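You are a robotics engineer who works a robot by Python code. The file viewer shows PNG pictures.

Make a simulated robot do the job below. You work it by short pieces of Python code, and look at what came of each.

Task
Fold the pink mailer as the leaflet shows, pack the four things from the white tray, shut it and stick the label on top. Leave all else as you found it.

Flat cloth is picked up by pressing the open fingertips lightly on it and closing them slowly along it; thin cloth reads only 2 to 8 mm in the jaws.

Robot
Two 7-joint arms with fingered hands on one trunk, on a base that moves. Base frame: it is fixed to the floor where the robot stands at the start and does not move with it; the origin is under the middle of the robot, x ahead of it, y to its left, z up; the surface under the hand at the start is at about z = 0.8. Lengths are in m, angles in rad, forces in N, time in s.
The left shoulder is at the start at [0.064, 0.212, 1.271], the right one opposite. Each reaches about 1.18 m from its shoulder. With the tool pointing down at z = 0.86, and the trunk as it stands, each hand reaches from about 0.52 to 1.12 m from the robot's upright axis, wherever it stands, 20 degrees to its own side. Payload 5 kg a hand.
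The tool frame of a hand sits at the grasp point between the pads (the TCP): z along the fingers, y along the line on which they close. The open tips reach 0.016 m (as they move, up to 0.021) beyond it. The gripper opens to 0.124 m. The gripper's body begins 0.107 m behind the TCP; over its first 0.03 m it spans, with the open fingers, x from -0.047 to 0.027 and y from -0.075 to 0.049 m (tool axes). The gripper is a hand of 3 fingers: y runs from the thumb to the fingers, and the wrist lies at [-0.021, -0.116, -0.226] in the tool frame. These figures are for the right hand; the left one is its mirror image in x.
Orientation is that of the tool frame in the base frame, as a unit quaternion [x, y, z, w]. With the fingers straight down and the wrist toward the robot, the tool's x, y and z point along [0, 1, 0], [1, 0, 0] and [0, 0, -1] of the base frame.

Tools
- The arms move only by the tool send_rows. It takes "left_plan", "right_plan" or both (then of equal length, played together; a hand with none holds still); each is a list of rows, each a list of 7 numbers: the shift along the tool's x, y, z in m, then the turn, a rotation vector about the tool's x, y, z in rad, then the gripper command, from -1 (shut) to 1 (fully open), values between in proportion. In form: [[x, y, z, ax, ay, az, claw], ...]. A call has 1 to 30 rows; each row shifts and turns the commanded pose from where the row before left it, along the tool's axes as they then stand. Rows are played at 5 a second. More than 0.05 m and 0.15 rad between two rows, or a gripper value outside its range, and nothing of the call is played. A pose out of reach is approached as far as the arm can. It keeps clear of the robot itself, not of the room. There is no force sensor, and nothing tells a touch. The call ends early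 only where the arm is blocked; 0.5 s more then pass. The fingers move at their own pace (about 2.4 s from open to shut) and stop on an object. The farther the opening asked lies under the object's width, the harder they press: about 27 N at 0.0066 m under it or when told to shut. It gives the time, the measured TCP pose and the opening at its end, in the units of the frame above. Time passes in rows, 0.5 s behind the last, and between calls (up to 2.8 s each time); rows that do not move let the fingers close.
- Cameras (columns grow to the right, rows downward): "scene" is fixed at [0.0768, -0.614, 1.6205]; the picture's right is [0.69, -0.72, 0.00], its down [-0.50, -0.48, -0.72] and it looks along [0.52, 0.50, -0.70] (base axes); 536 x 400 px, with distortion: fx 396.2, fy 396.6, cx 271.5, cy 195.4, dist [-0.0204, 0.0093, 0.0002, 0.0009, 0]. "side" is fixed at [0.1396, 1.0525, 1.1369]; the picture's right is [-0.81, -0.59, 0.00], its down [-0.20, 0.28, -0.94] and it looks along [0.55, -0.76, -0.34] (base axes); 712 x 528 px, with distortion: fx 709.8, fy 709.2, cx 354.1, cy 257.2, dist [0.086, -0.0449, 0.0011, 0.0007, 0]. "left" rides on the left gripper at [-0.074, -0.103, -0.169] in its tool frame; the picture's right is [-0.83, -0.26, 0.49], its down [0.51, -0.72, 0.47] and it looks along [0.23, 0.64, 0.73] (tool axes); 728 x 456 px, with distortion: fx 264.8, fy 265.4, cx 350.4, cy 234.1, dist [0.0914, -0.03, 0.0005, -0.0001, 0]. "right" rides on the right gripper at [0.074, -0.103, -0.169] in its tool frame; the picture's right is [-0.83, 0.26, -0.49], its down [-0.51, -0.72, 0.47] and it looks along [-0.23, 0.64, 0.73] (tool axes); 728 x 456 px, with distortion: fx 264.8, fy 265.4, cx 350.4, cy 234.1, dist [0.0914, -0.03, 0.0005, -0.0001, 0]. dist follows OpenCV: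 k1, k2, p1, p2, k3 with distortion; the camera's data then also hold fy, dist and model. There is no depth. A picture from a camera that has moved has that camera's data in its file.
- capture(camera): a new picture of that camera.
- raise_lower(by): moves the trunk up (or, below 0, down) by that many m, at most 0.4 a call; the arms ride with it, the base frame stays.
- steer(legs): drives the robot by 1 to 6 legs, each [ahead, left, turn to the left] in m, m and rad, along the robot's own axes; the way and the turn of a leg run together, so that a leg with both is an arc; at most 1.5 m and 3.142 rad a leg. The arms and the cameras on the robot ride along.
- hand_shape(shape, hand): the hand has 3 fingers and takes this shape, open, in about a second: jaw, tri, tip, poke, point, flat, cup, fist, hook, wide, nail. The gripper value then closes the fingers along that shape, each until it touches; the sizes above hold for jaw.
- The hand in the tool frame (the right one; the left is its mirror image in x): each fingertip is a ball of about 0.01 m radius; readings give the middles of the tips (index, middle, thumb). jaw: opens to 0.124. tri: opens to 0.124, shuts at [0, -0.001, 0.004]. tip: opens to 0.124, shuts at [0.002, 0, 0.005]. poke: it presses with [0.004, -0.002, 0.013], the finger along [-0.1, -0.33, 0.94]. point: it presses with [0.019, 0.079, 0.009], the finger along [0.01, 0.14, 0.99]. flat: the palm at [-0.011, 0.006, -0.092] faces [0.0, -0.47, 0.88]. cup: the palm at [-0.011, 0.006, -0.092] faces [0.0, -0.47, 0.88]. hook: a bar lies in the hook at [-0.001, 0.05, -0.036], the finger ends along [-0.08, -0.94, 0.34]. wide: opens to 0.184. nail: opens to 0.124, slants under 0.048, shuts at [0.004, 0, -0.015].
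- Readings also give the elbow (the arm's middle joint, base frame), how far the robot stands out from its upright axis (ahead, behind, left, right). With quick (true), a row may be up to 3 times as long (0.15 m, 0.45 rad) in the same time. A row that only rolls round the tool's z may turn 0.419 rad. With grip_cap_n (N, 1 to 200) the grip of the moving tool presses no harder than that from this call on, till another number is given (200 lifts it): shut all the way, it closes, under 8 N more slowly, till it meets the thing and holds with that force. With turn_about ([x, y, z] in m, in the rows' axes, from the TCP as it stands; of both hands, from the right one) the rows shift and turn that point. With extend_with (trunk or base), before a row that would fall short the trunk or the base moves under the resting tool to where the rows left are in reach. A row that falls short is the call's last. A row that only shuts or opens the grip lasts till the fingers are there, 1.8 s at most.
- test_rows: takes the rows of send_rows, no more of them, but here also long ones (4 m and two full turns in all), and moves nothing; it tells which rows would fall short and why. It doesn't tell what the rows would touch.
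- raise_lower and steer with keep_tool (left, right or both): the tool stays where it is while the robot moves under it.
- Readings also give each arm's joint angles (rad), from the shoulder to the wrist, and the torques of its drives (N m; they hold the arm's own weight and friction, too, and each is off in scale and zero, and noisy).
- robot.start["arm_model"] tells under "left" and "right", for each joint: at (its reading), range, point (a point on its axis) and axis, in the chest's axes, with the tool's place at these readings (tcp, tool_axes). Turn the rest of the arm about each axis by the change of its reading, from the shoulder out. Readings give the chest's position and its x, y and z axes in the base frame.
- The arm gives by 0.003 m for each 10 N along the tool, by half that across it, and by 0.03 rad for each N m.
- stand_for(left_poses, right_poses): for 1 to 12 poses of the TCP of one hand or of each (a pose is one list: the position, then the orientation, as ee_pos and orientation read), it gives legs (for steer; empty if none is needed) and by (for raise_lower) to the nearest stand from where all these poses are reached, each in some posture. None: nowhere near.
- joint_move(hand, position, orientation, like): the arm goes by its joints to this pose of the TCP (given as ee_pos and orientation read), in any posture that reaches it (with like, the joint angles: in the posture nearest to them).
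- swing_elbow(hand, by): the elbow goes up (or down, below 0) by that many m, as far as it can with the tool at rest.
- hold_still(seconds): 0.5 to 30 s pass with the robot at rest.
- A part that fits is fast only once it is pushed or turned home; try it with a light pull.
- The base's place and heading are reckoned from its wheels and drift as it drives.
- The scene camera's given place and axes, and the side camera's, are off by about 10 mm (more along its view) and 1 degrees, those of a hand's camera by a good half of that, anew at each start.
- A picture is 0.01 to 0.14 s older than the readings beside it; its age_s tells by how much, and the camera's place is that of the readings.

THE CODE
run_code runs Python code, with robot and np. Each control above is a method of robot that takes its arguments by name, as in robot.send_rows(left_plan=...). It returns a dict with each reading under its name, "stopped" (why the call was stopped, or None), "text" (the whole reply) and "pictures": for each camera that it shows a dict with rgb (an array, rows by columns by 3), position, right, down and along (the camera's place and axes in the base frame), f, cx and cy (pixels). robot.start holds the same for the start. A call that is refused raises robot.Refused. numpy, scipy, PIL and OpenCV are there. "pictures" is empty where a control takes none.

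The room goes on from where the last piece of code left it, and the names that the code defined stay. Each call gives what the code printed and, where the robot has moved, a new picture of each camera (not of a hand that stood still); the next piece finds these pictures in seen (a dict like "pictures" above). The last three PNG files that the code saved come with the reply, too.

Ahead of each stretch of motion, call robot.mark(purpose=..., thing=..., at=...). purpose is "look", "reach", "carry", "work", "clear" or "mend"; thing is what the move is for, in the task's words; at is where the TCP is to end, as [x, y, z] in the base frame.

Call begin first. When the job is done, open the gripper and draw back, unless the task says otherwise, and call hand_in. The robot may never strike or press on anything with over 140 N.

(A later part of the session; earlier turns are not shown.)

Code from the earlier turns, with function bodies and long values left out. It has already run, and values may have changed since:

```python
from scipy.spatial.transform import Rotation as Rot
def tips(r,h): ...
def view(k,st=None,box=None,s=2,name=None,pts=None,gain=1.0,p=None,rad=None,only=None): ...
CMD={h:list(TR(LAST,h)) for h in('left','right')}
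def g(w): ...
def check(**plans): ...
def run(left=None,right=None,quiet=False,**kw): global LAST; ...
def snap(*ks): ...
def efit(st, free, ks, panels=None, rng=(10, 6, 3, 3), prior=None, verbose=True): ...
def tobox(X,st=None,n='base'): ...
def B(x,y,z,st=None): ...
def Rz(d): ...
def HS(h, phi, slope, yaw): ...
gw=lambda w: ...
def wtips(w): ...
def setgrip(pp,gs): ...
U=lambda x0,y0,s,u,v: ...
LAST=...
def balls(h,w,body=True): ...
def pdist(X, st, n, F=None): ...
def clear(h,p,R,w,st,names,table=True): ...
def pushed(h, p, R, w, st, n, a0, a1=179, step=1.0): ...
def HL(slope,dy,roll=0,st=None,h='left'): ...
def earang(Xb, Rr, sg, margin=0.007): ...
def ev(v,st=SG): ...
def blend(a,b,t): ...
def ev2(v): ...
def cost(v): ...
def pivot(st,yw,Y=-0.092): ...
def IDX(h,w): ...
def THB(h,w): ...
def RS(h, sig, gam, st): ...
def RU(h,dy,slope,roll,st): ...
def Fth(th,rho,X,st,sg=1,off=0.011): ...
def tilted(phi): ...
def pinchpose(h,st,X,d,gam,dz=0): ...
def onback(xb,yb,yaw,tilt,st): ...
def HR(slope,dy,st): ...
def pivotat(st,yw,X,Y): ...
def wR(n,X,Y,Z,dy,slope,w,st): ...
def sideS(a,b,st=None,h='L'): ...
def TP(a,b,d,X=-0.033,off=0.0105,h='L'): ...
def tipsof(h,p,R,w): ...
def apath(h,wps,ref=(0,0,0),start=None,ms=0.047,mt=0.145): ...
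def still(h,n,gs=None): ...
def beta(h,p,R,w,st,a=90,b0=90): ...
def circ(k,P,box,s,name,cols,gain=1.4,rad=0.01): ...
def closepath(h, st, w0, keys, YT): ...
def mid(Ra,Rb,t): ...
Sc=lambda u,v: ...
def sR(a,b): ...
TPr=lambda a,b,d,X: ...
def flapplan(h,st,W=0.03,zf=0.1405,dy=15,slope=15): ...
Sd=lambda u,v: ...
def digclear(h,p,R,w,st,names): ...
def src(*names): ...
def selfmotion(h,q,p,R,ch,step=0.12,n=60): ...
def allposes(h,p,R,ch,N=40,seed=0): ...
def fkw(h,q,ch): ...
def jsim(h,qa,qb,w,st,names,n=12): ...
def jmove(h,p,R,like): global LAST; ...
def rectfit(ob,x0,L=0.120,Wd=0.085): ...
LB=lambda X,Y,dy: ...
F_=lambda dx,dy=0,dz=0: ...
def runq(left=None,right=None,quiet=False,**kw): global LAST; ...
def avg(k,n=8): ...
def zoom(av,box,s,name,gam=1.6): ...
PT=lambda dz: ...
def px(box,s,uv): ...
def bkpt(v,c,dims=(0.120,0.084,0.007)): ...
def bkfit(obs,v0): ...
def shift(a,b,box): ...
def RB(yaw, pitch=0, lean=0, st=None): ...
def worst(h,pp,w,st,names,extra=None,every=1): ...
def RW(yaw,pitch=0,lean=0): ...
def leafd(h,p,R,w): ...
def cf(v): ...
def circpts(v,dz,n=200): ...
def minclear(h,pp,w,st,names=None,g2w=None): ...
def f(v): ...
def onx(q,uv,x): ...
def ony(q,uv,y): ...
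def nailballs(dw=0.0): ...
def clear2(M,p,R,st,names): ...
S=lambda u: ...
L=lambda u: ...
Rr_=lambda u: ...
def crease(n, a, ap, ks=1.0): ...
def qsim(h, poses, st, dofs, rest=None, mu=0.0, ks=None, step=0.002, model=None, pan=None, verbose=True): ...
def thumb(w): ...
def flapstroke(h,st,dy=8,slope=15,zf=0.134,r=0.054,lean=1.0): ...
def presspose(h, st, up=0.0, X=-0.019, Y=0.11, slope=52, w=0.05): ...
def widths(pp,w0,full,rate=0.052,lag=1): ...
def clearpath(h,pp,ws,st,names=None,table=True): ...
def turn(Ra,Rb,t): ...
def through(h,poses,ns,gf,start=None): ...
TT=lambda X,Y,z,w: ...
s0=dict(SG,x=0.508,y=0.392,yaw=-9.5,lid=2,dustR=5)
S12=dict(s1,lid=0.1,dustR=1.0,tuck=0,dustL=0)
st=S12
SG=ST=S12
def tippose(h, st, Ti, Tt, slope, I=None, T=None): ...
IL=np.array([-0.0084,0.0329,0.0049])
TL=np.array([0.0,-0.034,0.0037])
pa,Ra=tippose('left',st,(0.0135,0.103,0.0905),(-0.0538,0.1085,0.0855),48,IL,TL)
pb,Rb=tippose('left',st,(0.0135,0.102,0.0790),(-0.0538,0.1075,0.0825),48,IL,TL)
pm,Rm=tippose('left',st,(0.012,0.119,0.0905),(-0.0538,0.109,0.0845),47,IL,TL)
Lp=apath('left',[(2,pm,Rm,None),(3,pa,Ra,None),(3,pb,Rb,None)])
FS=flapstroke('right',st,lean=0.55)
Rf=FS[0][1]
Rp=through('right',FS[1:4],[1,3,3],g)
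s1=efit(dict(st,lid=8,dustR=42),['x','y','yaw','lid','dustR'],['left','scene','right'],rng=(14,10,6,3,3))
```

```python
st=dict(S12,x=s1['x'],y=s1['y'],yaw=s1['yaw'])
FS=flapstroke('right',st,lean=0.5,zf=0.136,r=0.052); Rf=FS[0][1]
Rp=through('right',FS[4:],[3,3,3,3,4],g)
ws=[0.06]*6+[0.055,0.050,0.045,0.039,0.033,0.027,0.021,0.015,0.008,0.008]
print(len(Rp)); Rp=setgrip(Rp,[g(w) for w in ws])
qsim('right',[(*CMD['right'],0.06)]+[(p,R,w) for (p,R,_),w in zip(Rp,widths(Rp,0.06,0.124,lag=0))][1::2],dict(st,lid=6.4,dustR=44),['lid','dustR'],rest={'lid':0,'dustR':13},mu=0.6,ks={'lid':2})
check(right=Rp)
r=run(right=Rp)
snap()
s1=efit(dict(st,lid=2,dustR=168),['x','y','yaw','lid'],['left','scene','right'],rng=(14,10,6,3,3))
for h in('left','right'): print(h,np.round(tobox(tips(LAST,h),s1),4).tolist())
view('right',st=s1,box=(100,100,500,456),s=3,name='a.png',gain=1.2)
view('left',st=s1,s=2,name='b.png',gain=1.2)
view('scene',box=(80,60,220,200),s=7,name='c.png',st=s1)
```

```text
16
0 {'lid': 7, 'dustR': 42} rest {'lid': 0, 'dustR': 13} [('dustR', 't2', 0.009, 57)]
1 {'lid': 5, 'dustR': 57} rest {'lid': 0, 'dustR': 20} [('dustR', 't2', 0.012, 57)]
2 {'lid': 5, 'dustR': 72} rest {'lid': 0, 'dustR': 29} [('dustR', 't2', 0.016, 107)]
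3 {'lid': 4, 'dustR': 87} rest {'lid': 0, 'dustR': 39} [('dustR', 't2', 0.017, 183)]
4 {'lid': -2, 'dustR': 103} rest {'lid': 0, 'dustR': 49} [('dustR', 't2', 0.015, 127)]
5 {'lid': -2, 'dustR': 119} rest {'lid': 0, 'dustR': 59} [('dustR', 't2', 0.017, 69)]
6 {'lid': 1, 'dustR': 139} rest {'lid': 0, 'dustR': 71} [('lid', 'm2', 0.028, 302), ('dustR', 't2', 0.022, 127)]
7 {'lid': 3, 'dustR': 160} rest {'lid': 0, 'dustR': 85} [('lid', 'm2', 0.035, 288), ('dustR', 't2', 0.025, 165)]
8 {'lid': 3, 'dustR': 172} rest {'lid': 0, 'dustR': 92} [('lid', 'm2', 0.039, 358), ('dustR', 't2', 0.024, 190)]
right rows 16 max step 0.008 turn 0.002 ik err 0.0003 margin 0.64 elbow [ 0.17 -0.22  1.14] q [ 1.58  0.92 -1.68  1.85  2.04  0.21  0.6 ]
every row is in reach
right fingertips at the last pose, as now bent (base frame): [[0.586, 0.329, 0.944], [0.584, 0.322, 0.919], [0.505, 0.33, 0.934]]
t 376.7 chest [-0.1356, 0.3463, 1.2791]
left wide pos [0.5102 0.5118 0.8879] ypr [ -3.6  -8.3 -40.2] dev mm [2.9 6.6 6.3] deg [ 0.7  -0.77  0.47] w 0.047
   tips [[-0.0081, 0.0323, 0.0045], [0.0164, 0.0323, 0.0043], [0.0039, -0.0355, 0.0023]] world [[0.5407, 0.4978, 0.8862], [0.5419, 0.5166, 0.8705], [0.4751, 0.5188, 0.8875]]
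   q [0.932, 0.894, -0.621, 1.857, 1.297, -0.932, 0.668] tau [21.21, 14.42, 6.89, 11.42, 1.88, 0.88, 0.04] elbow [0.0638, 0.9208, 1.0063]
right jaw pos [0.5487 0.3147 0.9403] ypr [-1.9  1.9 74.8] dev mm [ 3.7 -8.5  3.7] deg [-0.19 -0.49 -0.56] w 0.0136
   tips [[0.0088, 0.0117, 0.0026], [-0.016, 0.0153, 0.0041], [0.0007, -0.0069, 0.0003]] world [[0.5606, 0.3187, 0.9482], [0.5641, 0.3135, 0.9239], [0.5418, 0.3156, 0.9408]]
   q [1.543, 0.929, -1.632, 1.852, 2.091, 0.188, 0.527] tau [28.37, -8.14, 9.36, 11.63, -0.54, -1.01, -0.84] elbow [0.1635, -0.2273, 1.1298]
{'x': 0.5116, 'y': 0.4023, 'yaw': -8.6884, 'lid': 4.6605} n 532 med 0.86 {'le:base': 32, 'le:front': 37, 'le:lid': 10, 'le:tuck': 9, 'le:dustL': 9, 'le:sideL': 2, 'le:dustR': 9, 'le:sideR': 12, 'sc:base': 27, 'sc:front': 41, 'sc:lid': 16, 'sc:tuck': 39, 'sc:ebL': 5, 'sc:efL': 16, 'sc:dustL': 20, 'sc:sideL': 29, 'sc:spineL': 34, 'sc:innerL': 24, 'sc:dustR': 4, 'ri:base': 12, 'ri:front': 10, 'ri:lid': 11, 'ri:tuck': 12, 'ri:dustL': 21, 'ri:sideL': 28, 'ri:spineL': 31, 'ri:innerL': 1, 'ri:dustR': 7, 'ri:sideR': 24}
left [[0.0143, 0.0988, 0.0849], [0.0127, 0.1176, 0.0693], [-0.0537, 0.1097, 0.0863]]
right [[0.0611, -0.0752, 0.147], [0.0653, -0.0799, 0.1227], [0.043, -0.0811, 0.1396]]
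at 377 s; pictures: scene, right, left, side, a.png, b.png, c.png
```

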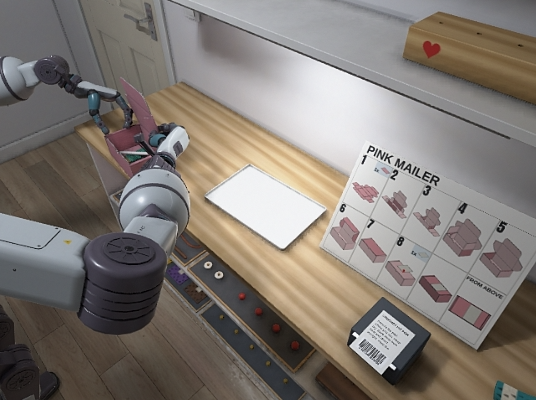

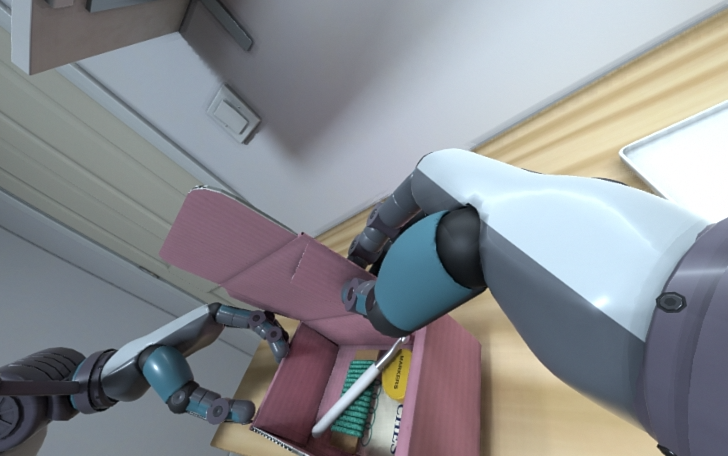

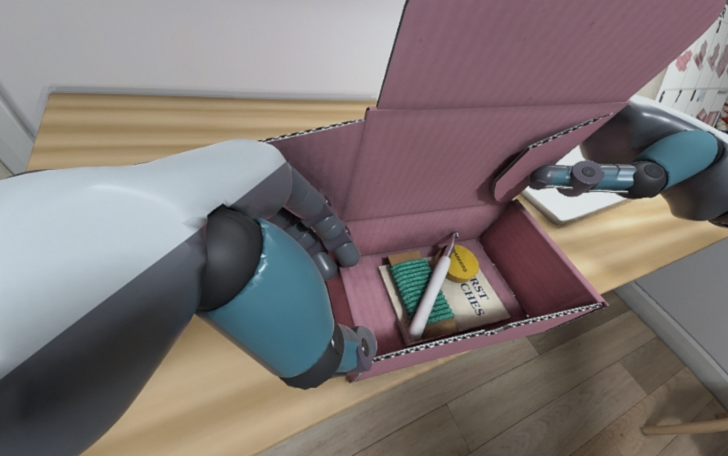

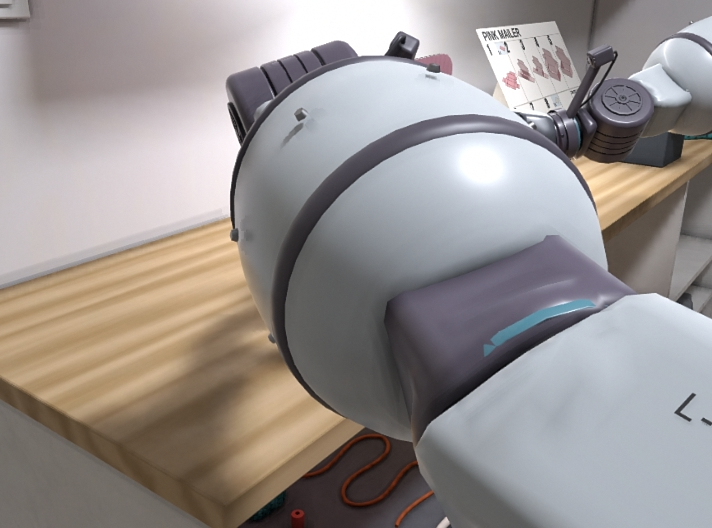

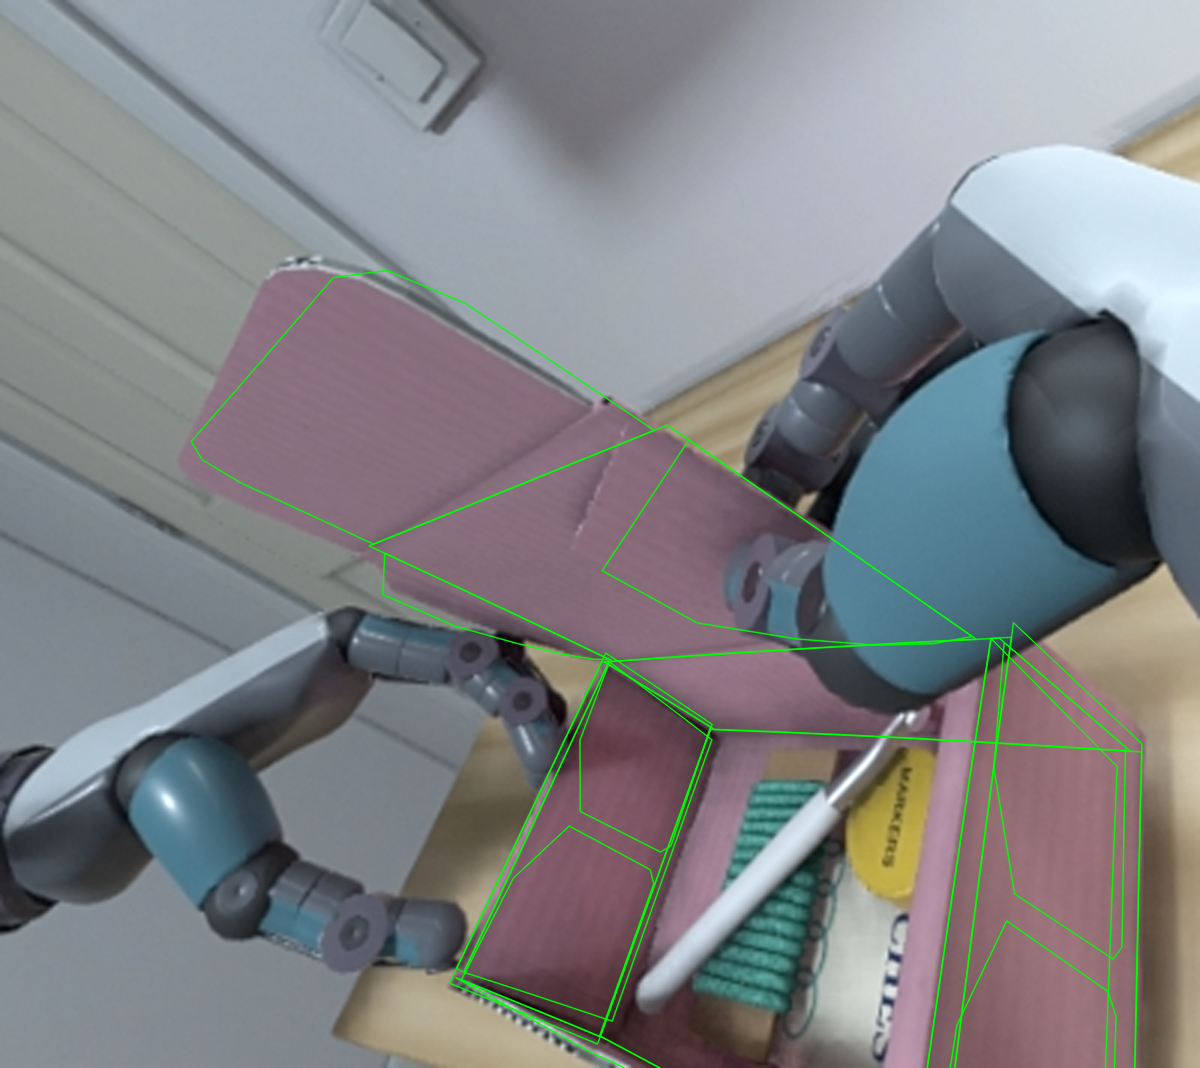

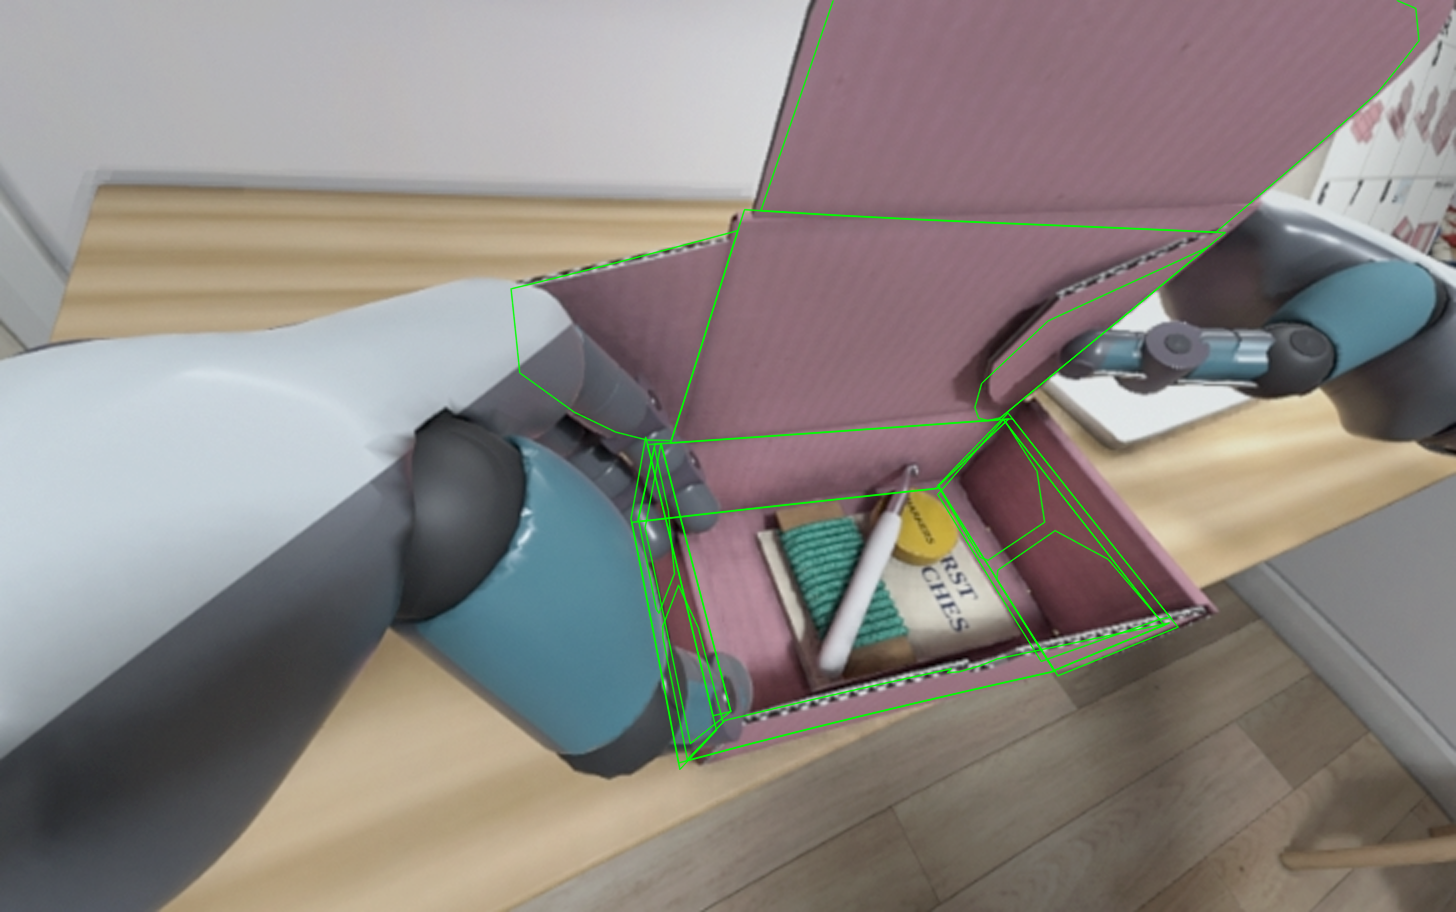

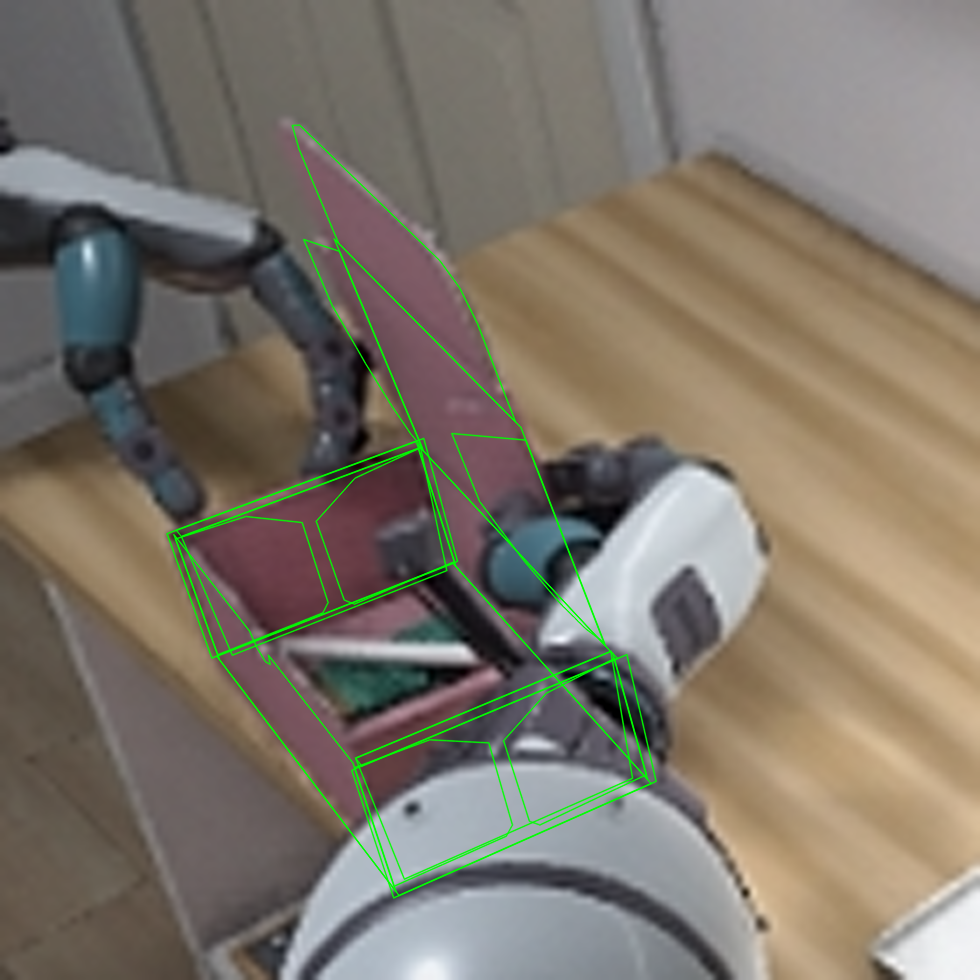

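```python
def rolled(s):
    s=dict(s); s['z']=0.108*abs(np.sin(np.radians(s.get('roll',0)))); return s
s2=rolled(dict(s1,roll=-4.5,dustR=150,y=s1['y']-0.003))
s2=efit(s2,['x','y','yaw','lid','roll','z'],['left','scene','right'],rng=(10,6,3,3))
a=avg('left',4); zoom(a,(460,80,700,260),6,'a.png',gam=1.5)
a=avg('right',4); zoom(a,(270,190,450,370),7,'b.png',gam=1.5)
view('left',st=s2,box=(300,60,728,400),s=3,name='c.png',gain=1.3)
for h in('left','right'): print(h,np.round(tobox(tips(LAST,h),s2),4).tolist())
print('in lid frame',np.round(tobox(tips(LAST,'right'),s2,'lid'),4))
```

```text
{'x': 0.5101, 'y': 0.3952, 'yaw': -9.2391, 'lid': 5.7129, 'roll': -3.3445, 'z': 0.0086} n 625 med 0.81 {'le:base': 42, 'le:front': 38, 'le:lid': 5, 'le:tuck': 15, 'le:ebL': 2, 'le:dustL': 8, 'le:sideL': 9, 'le:dustR': 7, 'le:sideR': 29, 'le:spineR': 19, 'sc:base': 28, 'sc:front': 41, 'sc:lid': 18, 'sc:tuck': 37, 'sc:ebL': 3, 'sc:efL': 17, 'sc:dustL': 21, 'sc:sideL': 30, 'sc:spineL': 34, 'sc:innerL': 23, 'sc:dustR': 6, 'ri:base': 12, 'ri:front': 13, 'ri:lid': 13, 'ri:tuck': 31, 'ri:ebL': 1, 'ri:dustL': 24, 'ri:sideL': 25, 'ri:spineL': 33, 'ri:innerL': 10, 'ri:dustR': 9, 'ri:sideR': 22}
left [[0.0137, 0.1015, 0.0824], [0.0119, 0.1211, 0.0679], [-0.0544, 0.1116, 0.0844]]
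right [[0.0621, -0.0754, 0.1342], [0.0664, -0.0786, 0.1097], [0.0441, -0.081, 0.1265]]
in lid frame [[ 0.1949 -0.0754 -0.0109]
 [ 0.17   -0.0786 -0.0119]
 [ 0.1896 -0.081   0.008 ]]
at 377 s; pictures: a.png, b.png, c.png
```

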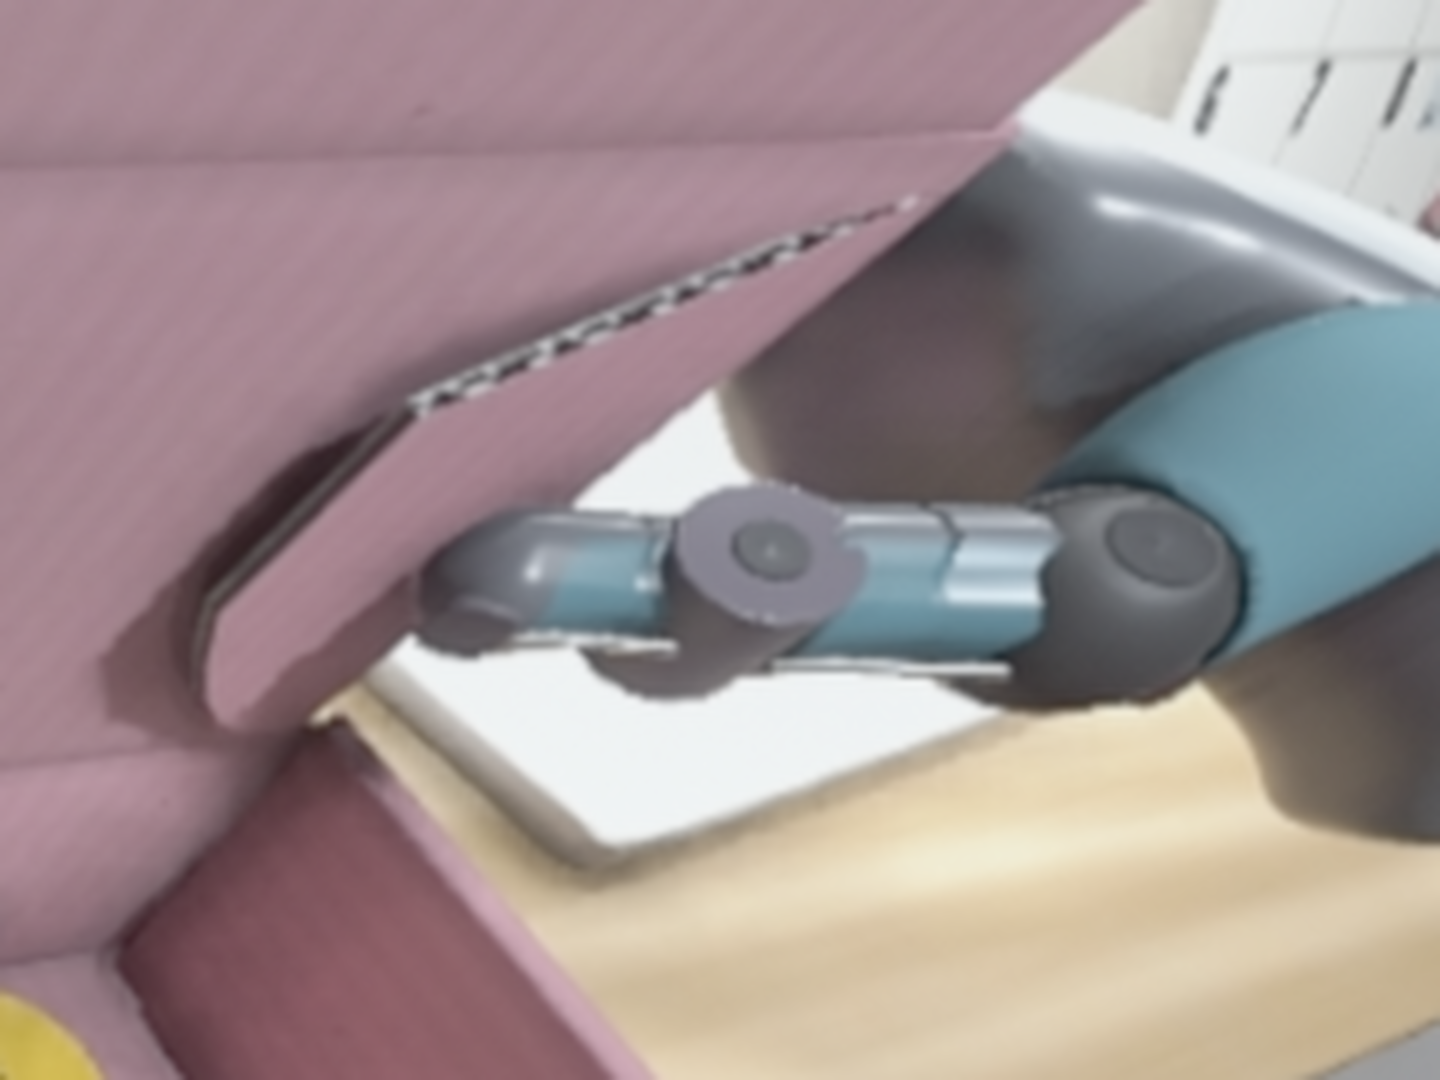

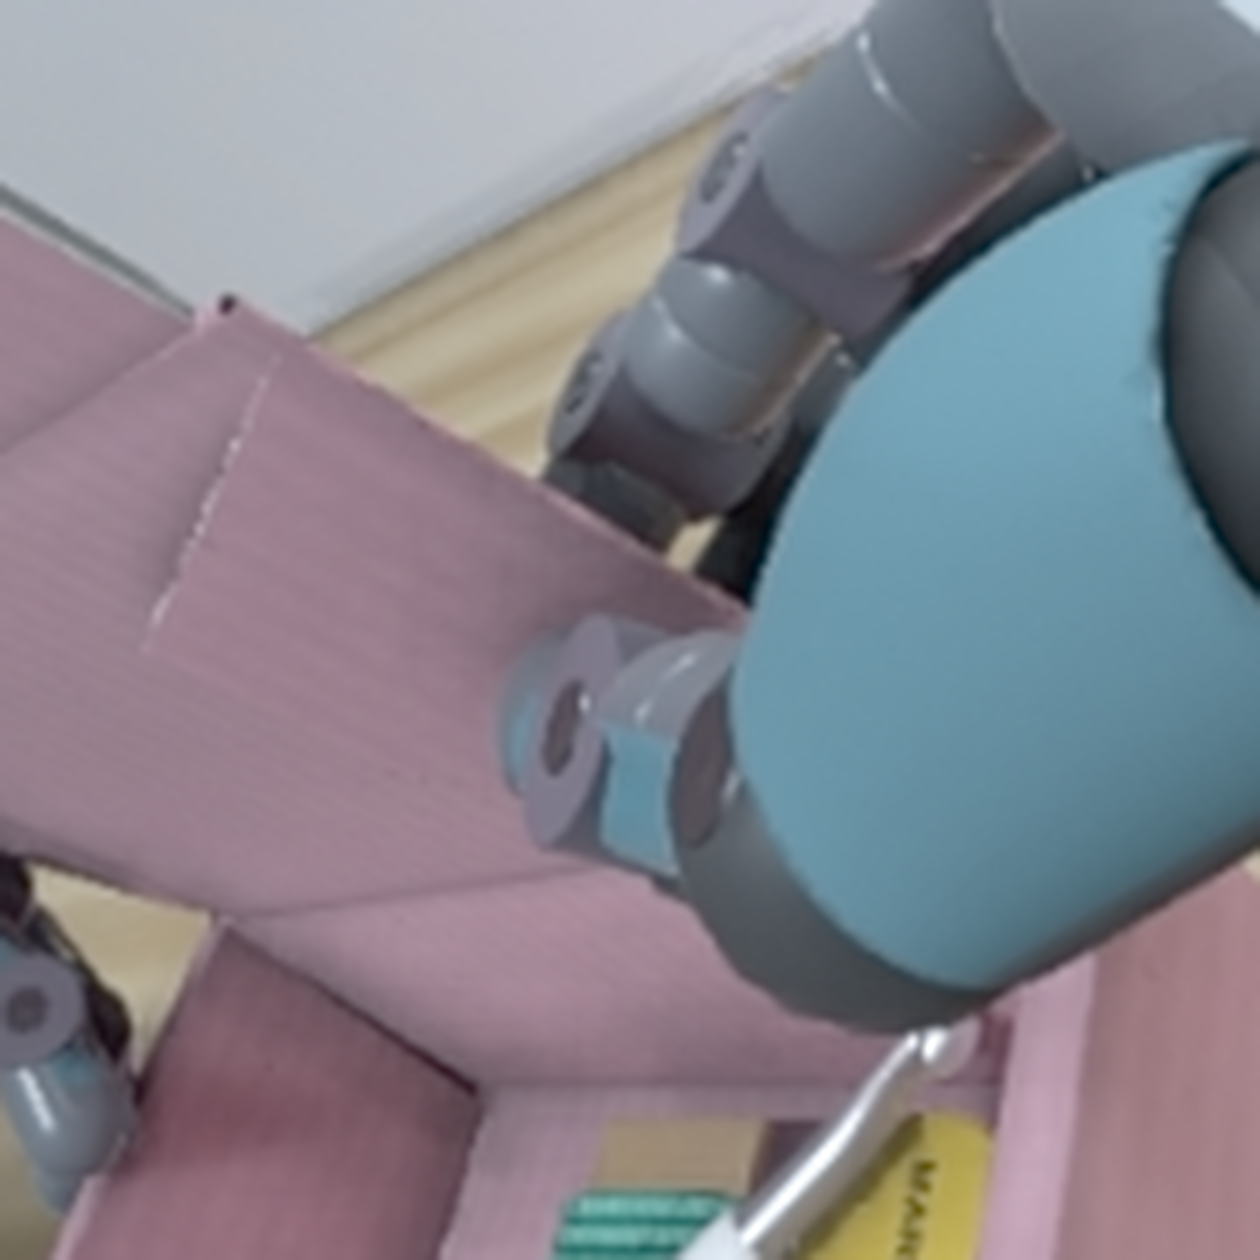

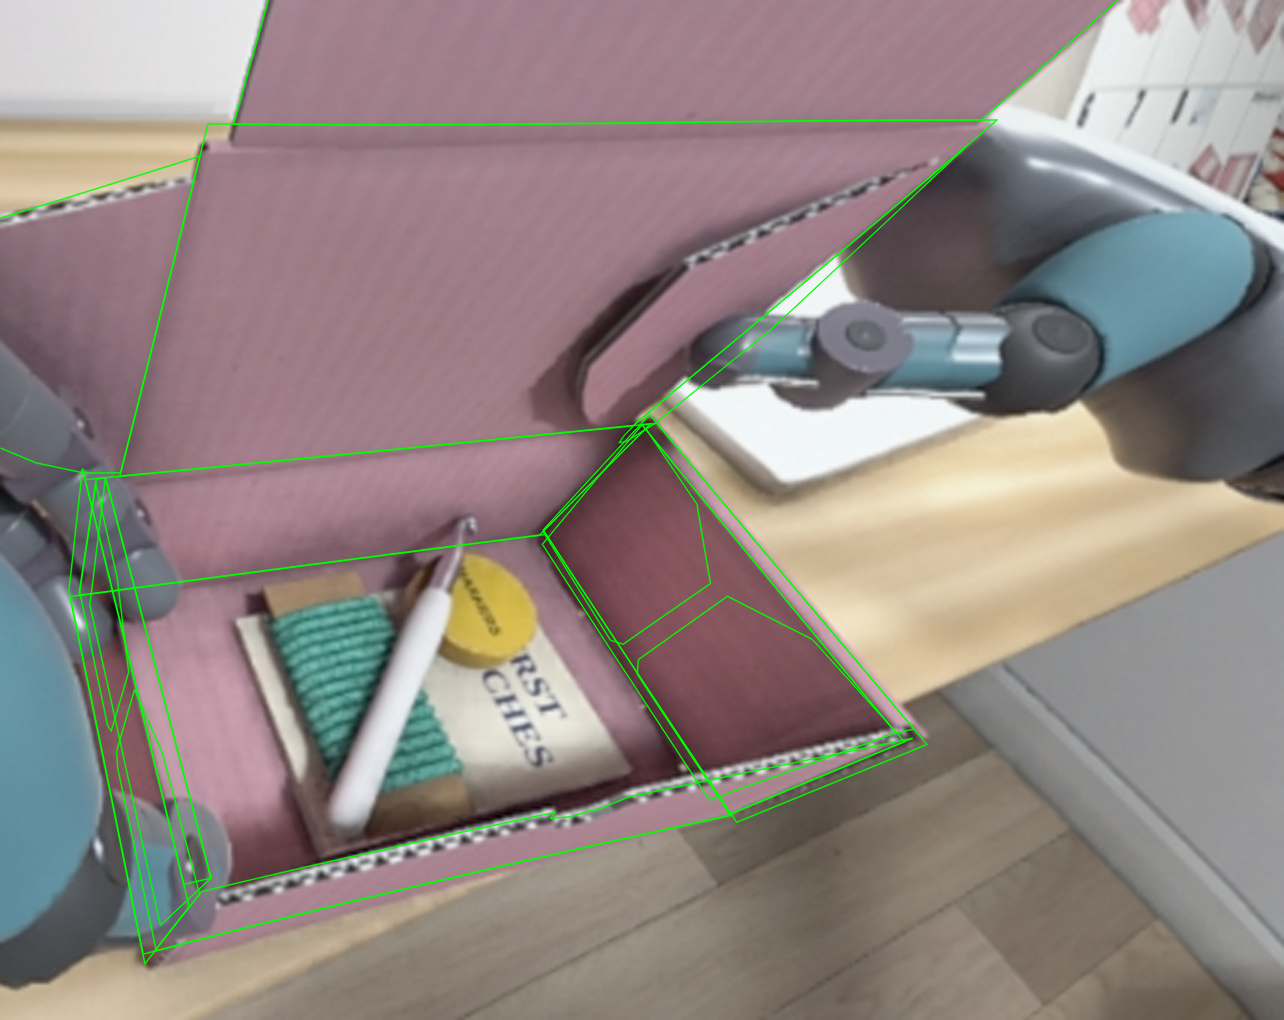

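```python
st=dict(s2,roll=0,z=0,dustR=165,lid=3)
ex=B(1,0,0,st)-B(0,0,0,st); ey=B(0,1,0,st)-B(0,0,0,st); ez=np.array([0,0,1.])
p0,R0=CMD['right']; p1=p0+0.002*ex-0.017*ey-0.004*ez
p2=p1+0.048*ex+0.003*ey
Rp=apath('right',[(3,p1,R0,None),(1,p1,R0,None),(5,p2,Rz(8)@R0,None)])
pl,Rl=CMD['left']
Lp=apath('left',[(2,pl,Rl,None),(2,pl+0.020*ez+0.004*ey-0.003*ex,Rl,None),(5,B(-0.012,0.185,0.125,st),HL(36,2,0,st),gw(0.06))])
Lp=setgrip(Lp,[gw(0.046)]*5+[gw(0.06)])
print(clearpath('left',Lp,[0.05]*9,st,['dustL','lid','sideL']))
robot.mark(purpose='mend',thing='mailer',at=[float(v) for v in p2])
r=run(left=Lp,right=Rp)
snap()
s1=efit(dict(st,x=0.545,y=0.395,yaw=0,lid=0),['x','y','yaw','lid'],['left','scene','right'],rng=(20,14,10,6,3,3))
for h in('left','right'): print(h,np.round(tobox(tips(LAST,h),s1),4).tolist())
view('right',st=s1,box=(100,100,500,456),s=3,name='a.png',gain=1.2)
view('left',st=s1,s=2,name='b.png',gain=1.2)
view('scene',box=(80,60,220,200),s=7,name='c.png',st=s1)
```

```text
['sideL/m2 -2', 'sideL/m2 -2', 'sideL/m2 -1', 'dustL/m0 3', 'dustL/m0 3', 'dustL/m1 10', 'dustL/i1 18', 'dustL/i2 22', 'dustL/i2 24']
t 380.0 chest [-0.1338, 0.3478, 1.2779]
left wide pos [0.5289 0.5796 0.926 ] ypr [ -7.5   0.2 -53.7] dev mm [ 0.9 -0.2  0.5] deg [ 0.31 -0.18 -0.05] w 0.0594
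   tips [[-0.0078, 0.0392, 0.0052], [0.0157, 0.0402, 0.0053], [-0.0001, -0.0401, 0.0035]] world [[0.5667, 0.5659, 0.9293], [0.5695, 0.5795, 0.9103], [0.4888, 0.5818, 0.9239]]
   q [0.798, 0.946, -0.433, 1.763, 1.682, -0.794, 0.367] tau [27.4, 29.19, 15.72, 9.3, 1.08, 1.54, 0.04] elbow [0.0224, 0.9359, 1.0094]
right jaw pos [0.5945 0.3016 0.9315] ypr [ 4.9  0.4 75.3] dev mm [ 2.4  0.2 -1.1] deg [ 0.28 -0.09 -0.29] w 0.0071
   tips [[0.0084, 0.0131, 0.0047], [-0.0157, 0.0138, 0.0055], [0.0003, -0.0128, 0.0033]] world [[0.607, 0.3093, 0.9385], [0.6082, 0.304, 0.9149], [0.5815, 0.3038, 0.9309]]
   q [1.094, 0.757, -0.911, 1.623, 2.007, -0.384, 0.33] tau [33.54, 9.25, 13.14, 10.07, 1.12, 1.28, -0.66] elbow [0.1293, -0.173, 0.9959]
{'x': 0.5383, 'y': 0.3891, 'yaw': 0.9836, 'lid': 0.0913} n 821 med 0.92 {'le:base': 36, 'le:front': 36, 'le:lid': 13, 'le:tuck': 46, 'le:ebL': 3, 'le:dustL': 25, 'le:sideL': 22, 'le:dustR': 12, 'le:sideR': 26, 'le:spineR': 38, 'le:innerR': 9, 'sc:base': 46, 'sc:front': 47, 'sc:back': 6, 'sc:lid': 17, 'sc:tuck': 43, 'sc:ebL': 5, 'sc:efL': 17, 'sc:dustL': 24, 'sc:sideL': 32, 'sc:spineL': 37, 'sc:innerL': 21, 'sc:ebR': 5, 'sc:efR': 8, 'sc:dustR': 9, 'sc:sideR': 16, 'sc:spineR': 1, 'sc:innerR': 16, 'ri:base': 12, 'ri:front': 10, 'ri:lid': 14, 'ri:tuck': 47, 'ri:efL': 1, 'ri:dustL': 28, 'ri:sideL': 28, 'ri:spineL': 36, 'ri:innerL': 3, 'ri:dustR': 9, 'ri:sideR': 17}
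left [[0.0314, 0.1763, 0.1281], [0.0344, 0.1898, 0.1091], [-0.0462, 0.1936, 0.1227]]
right [[0.0673, -0.081, 0.1372], [0.0684, -0.0862, 0.1137], [0.0417, -0.086, 0.1297]]
at 380 s; pictures: scene, right, left, side, a.png, b.png, c.png
```

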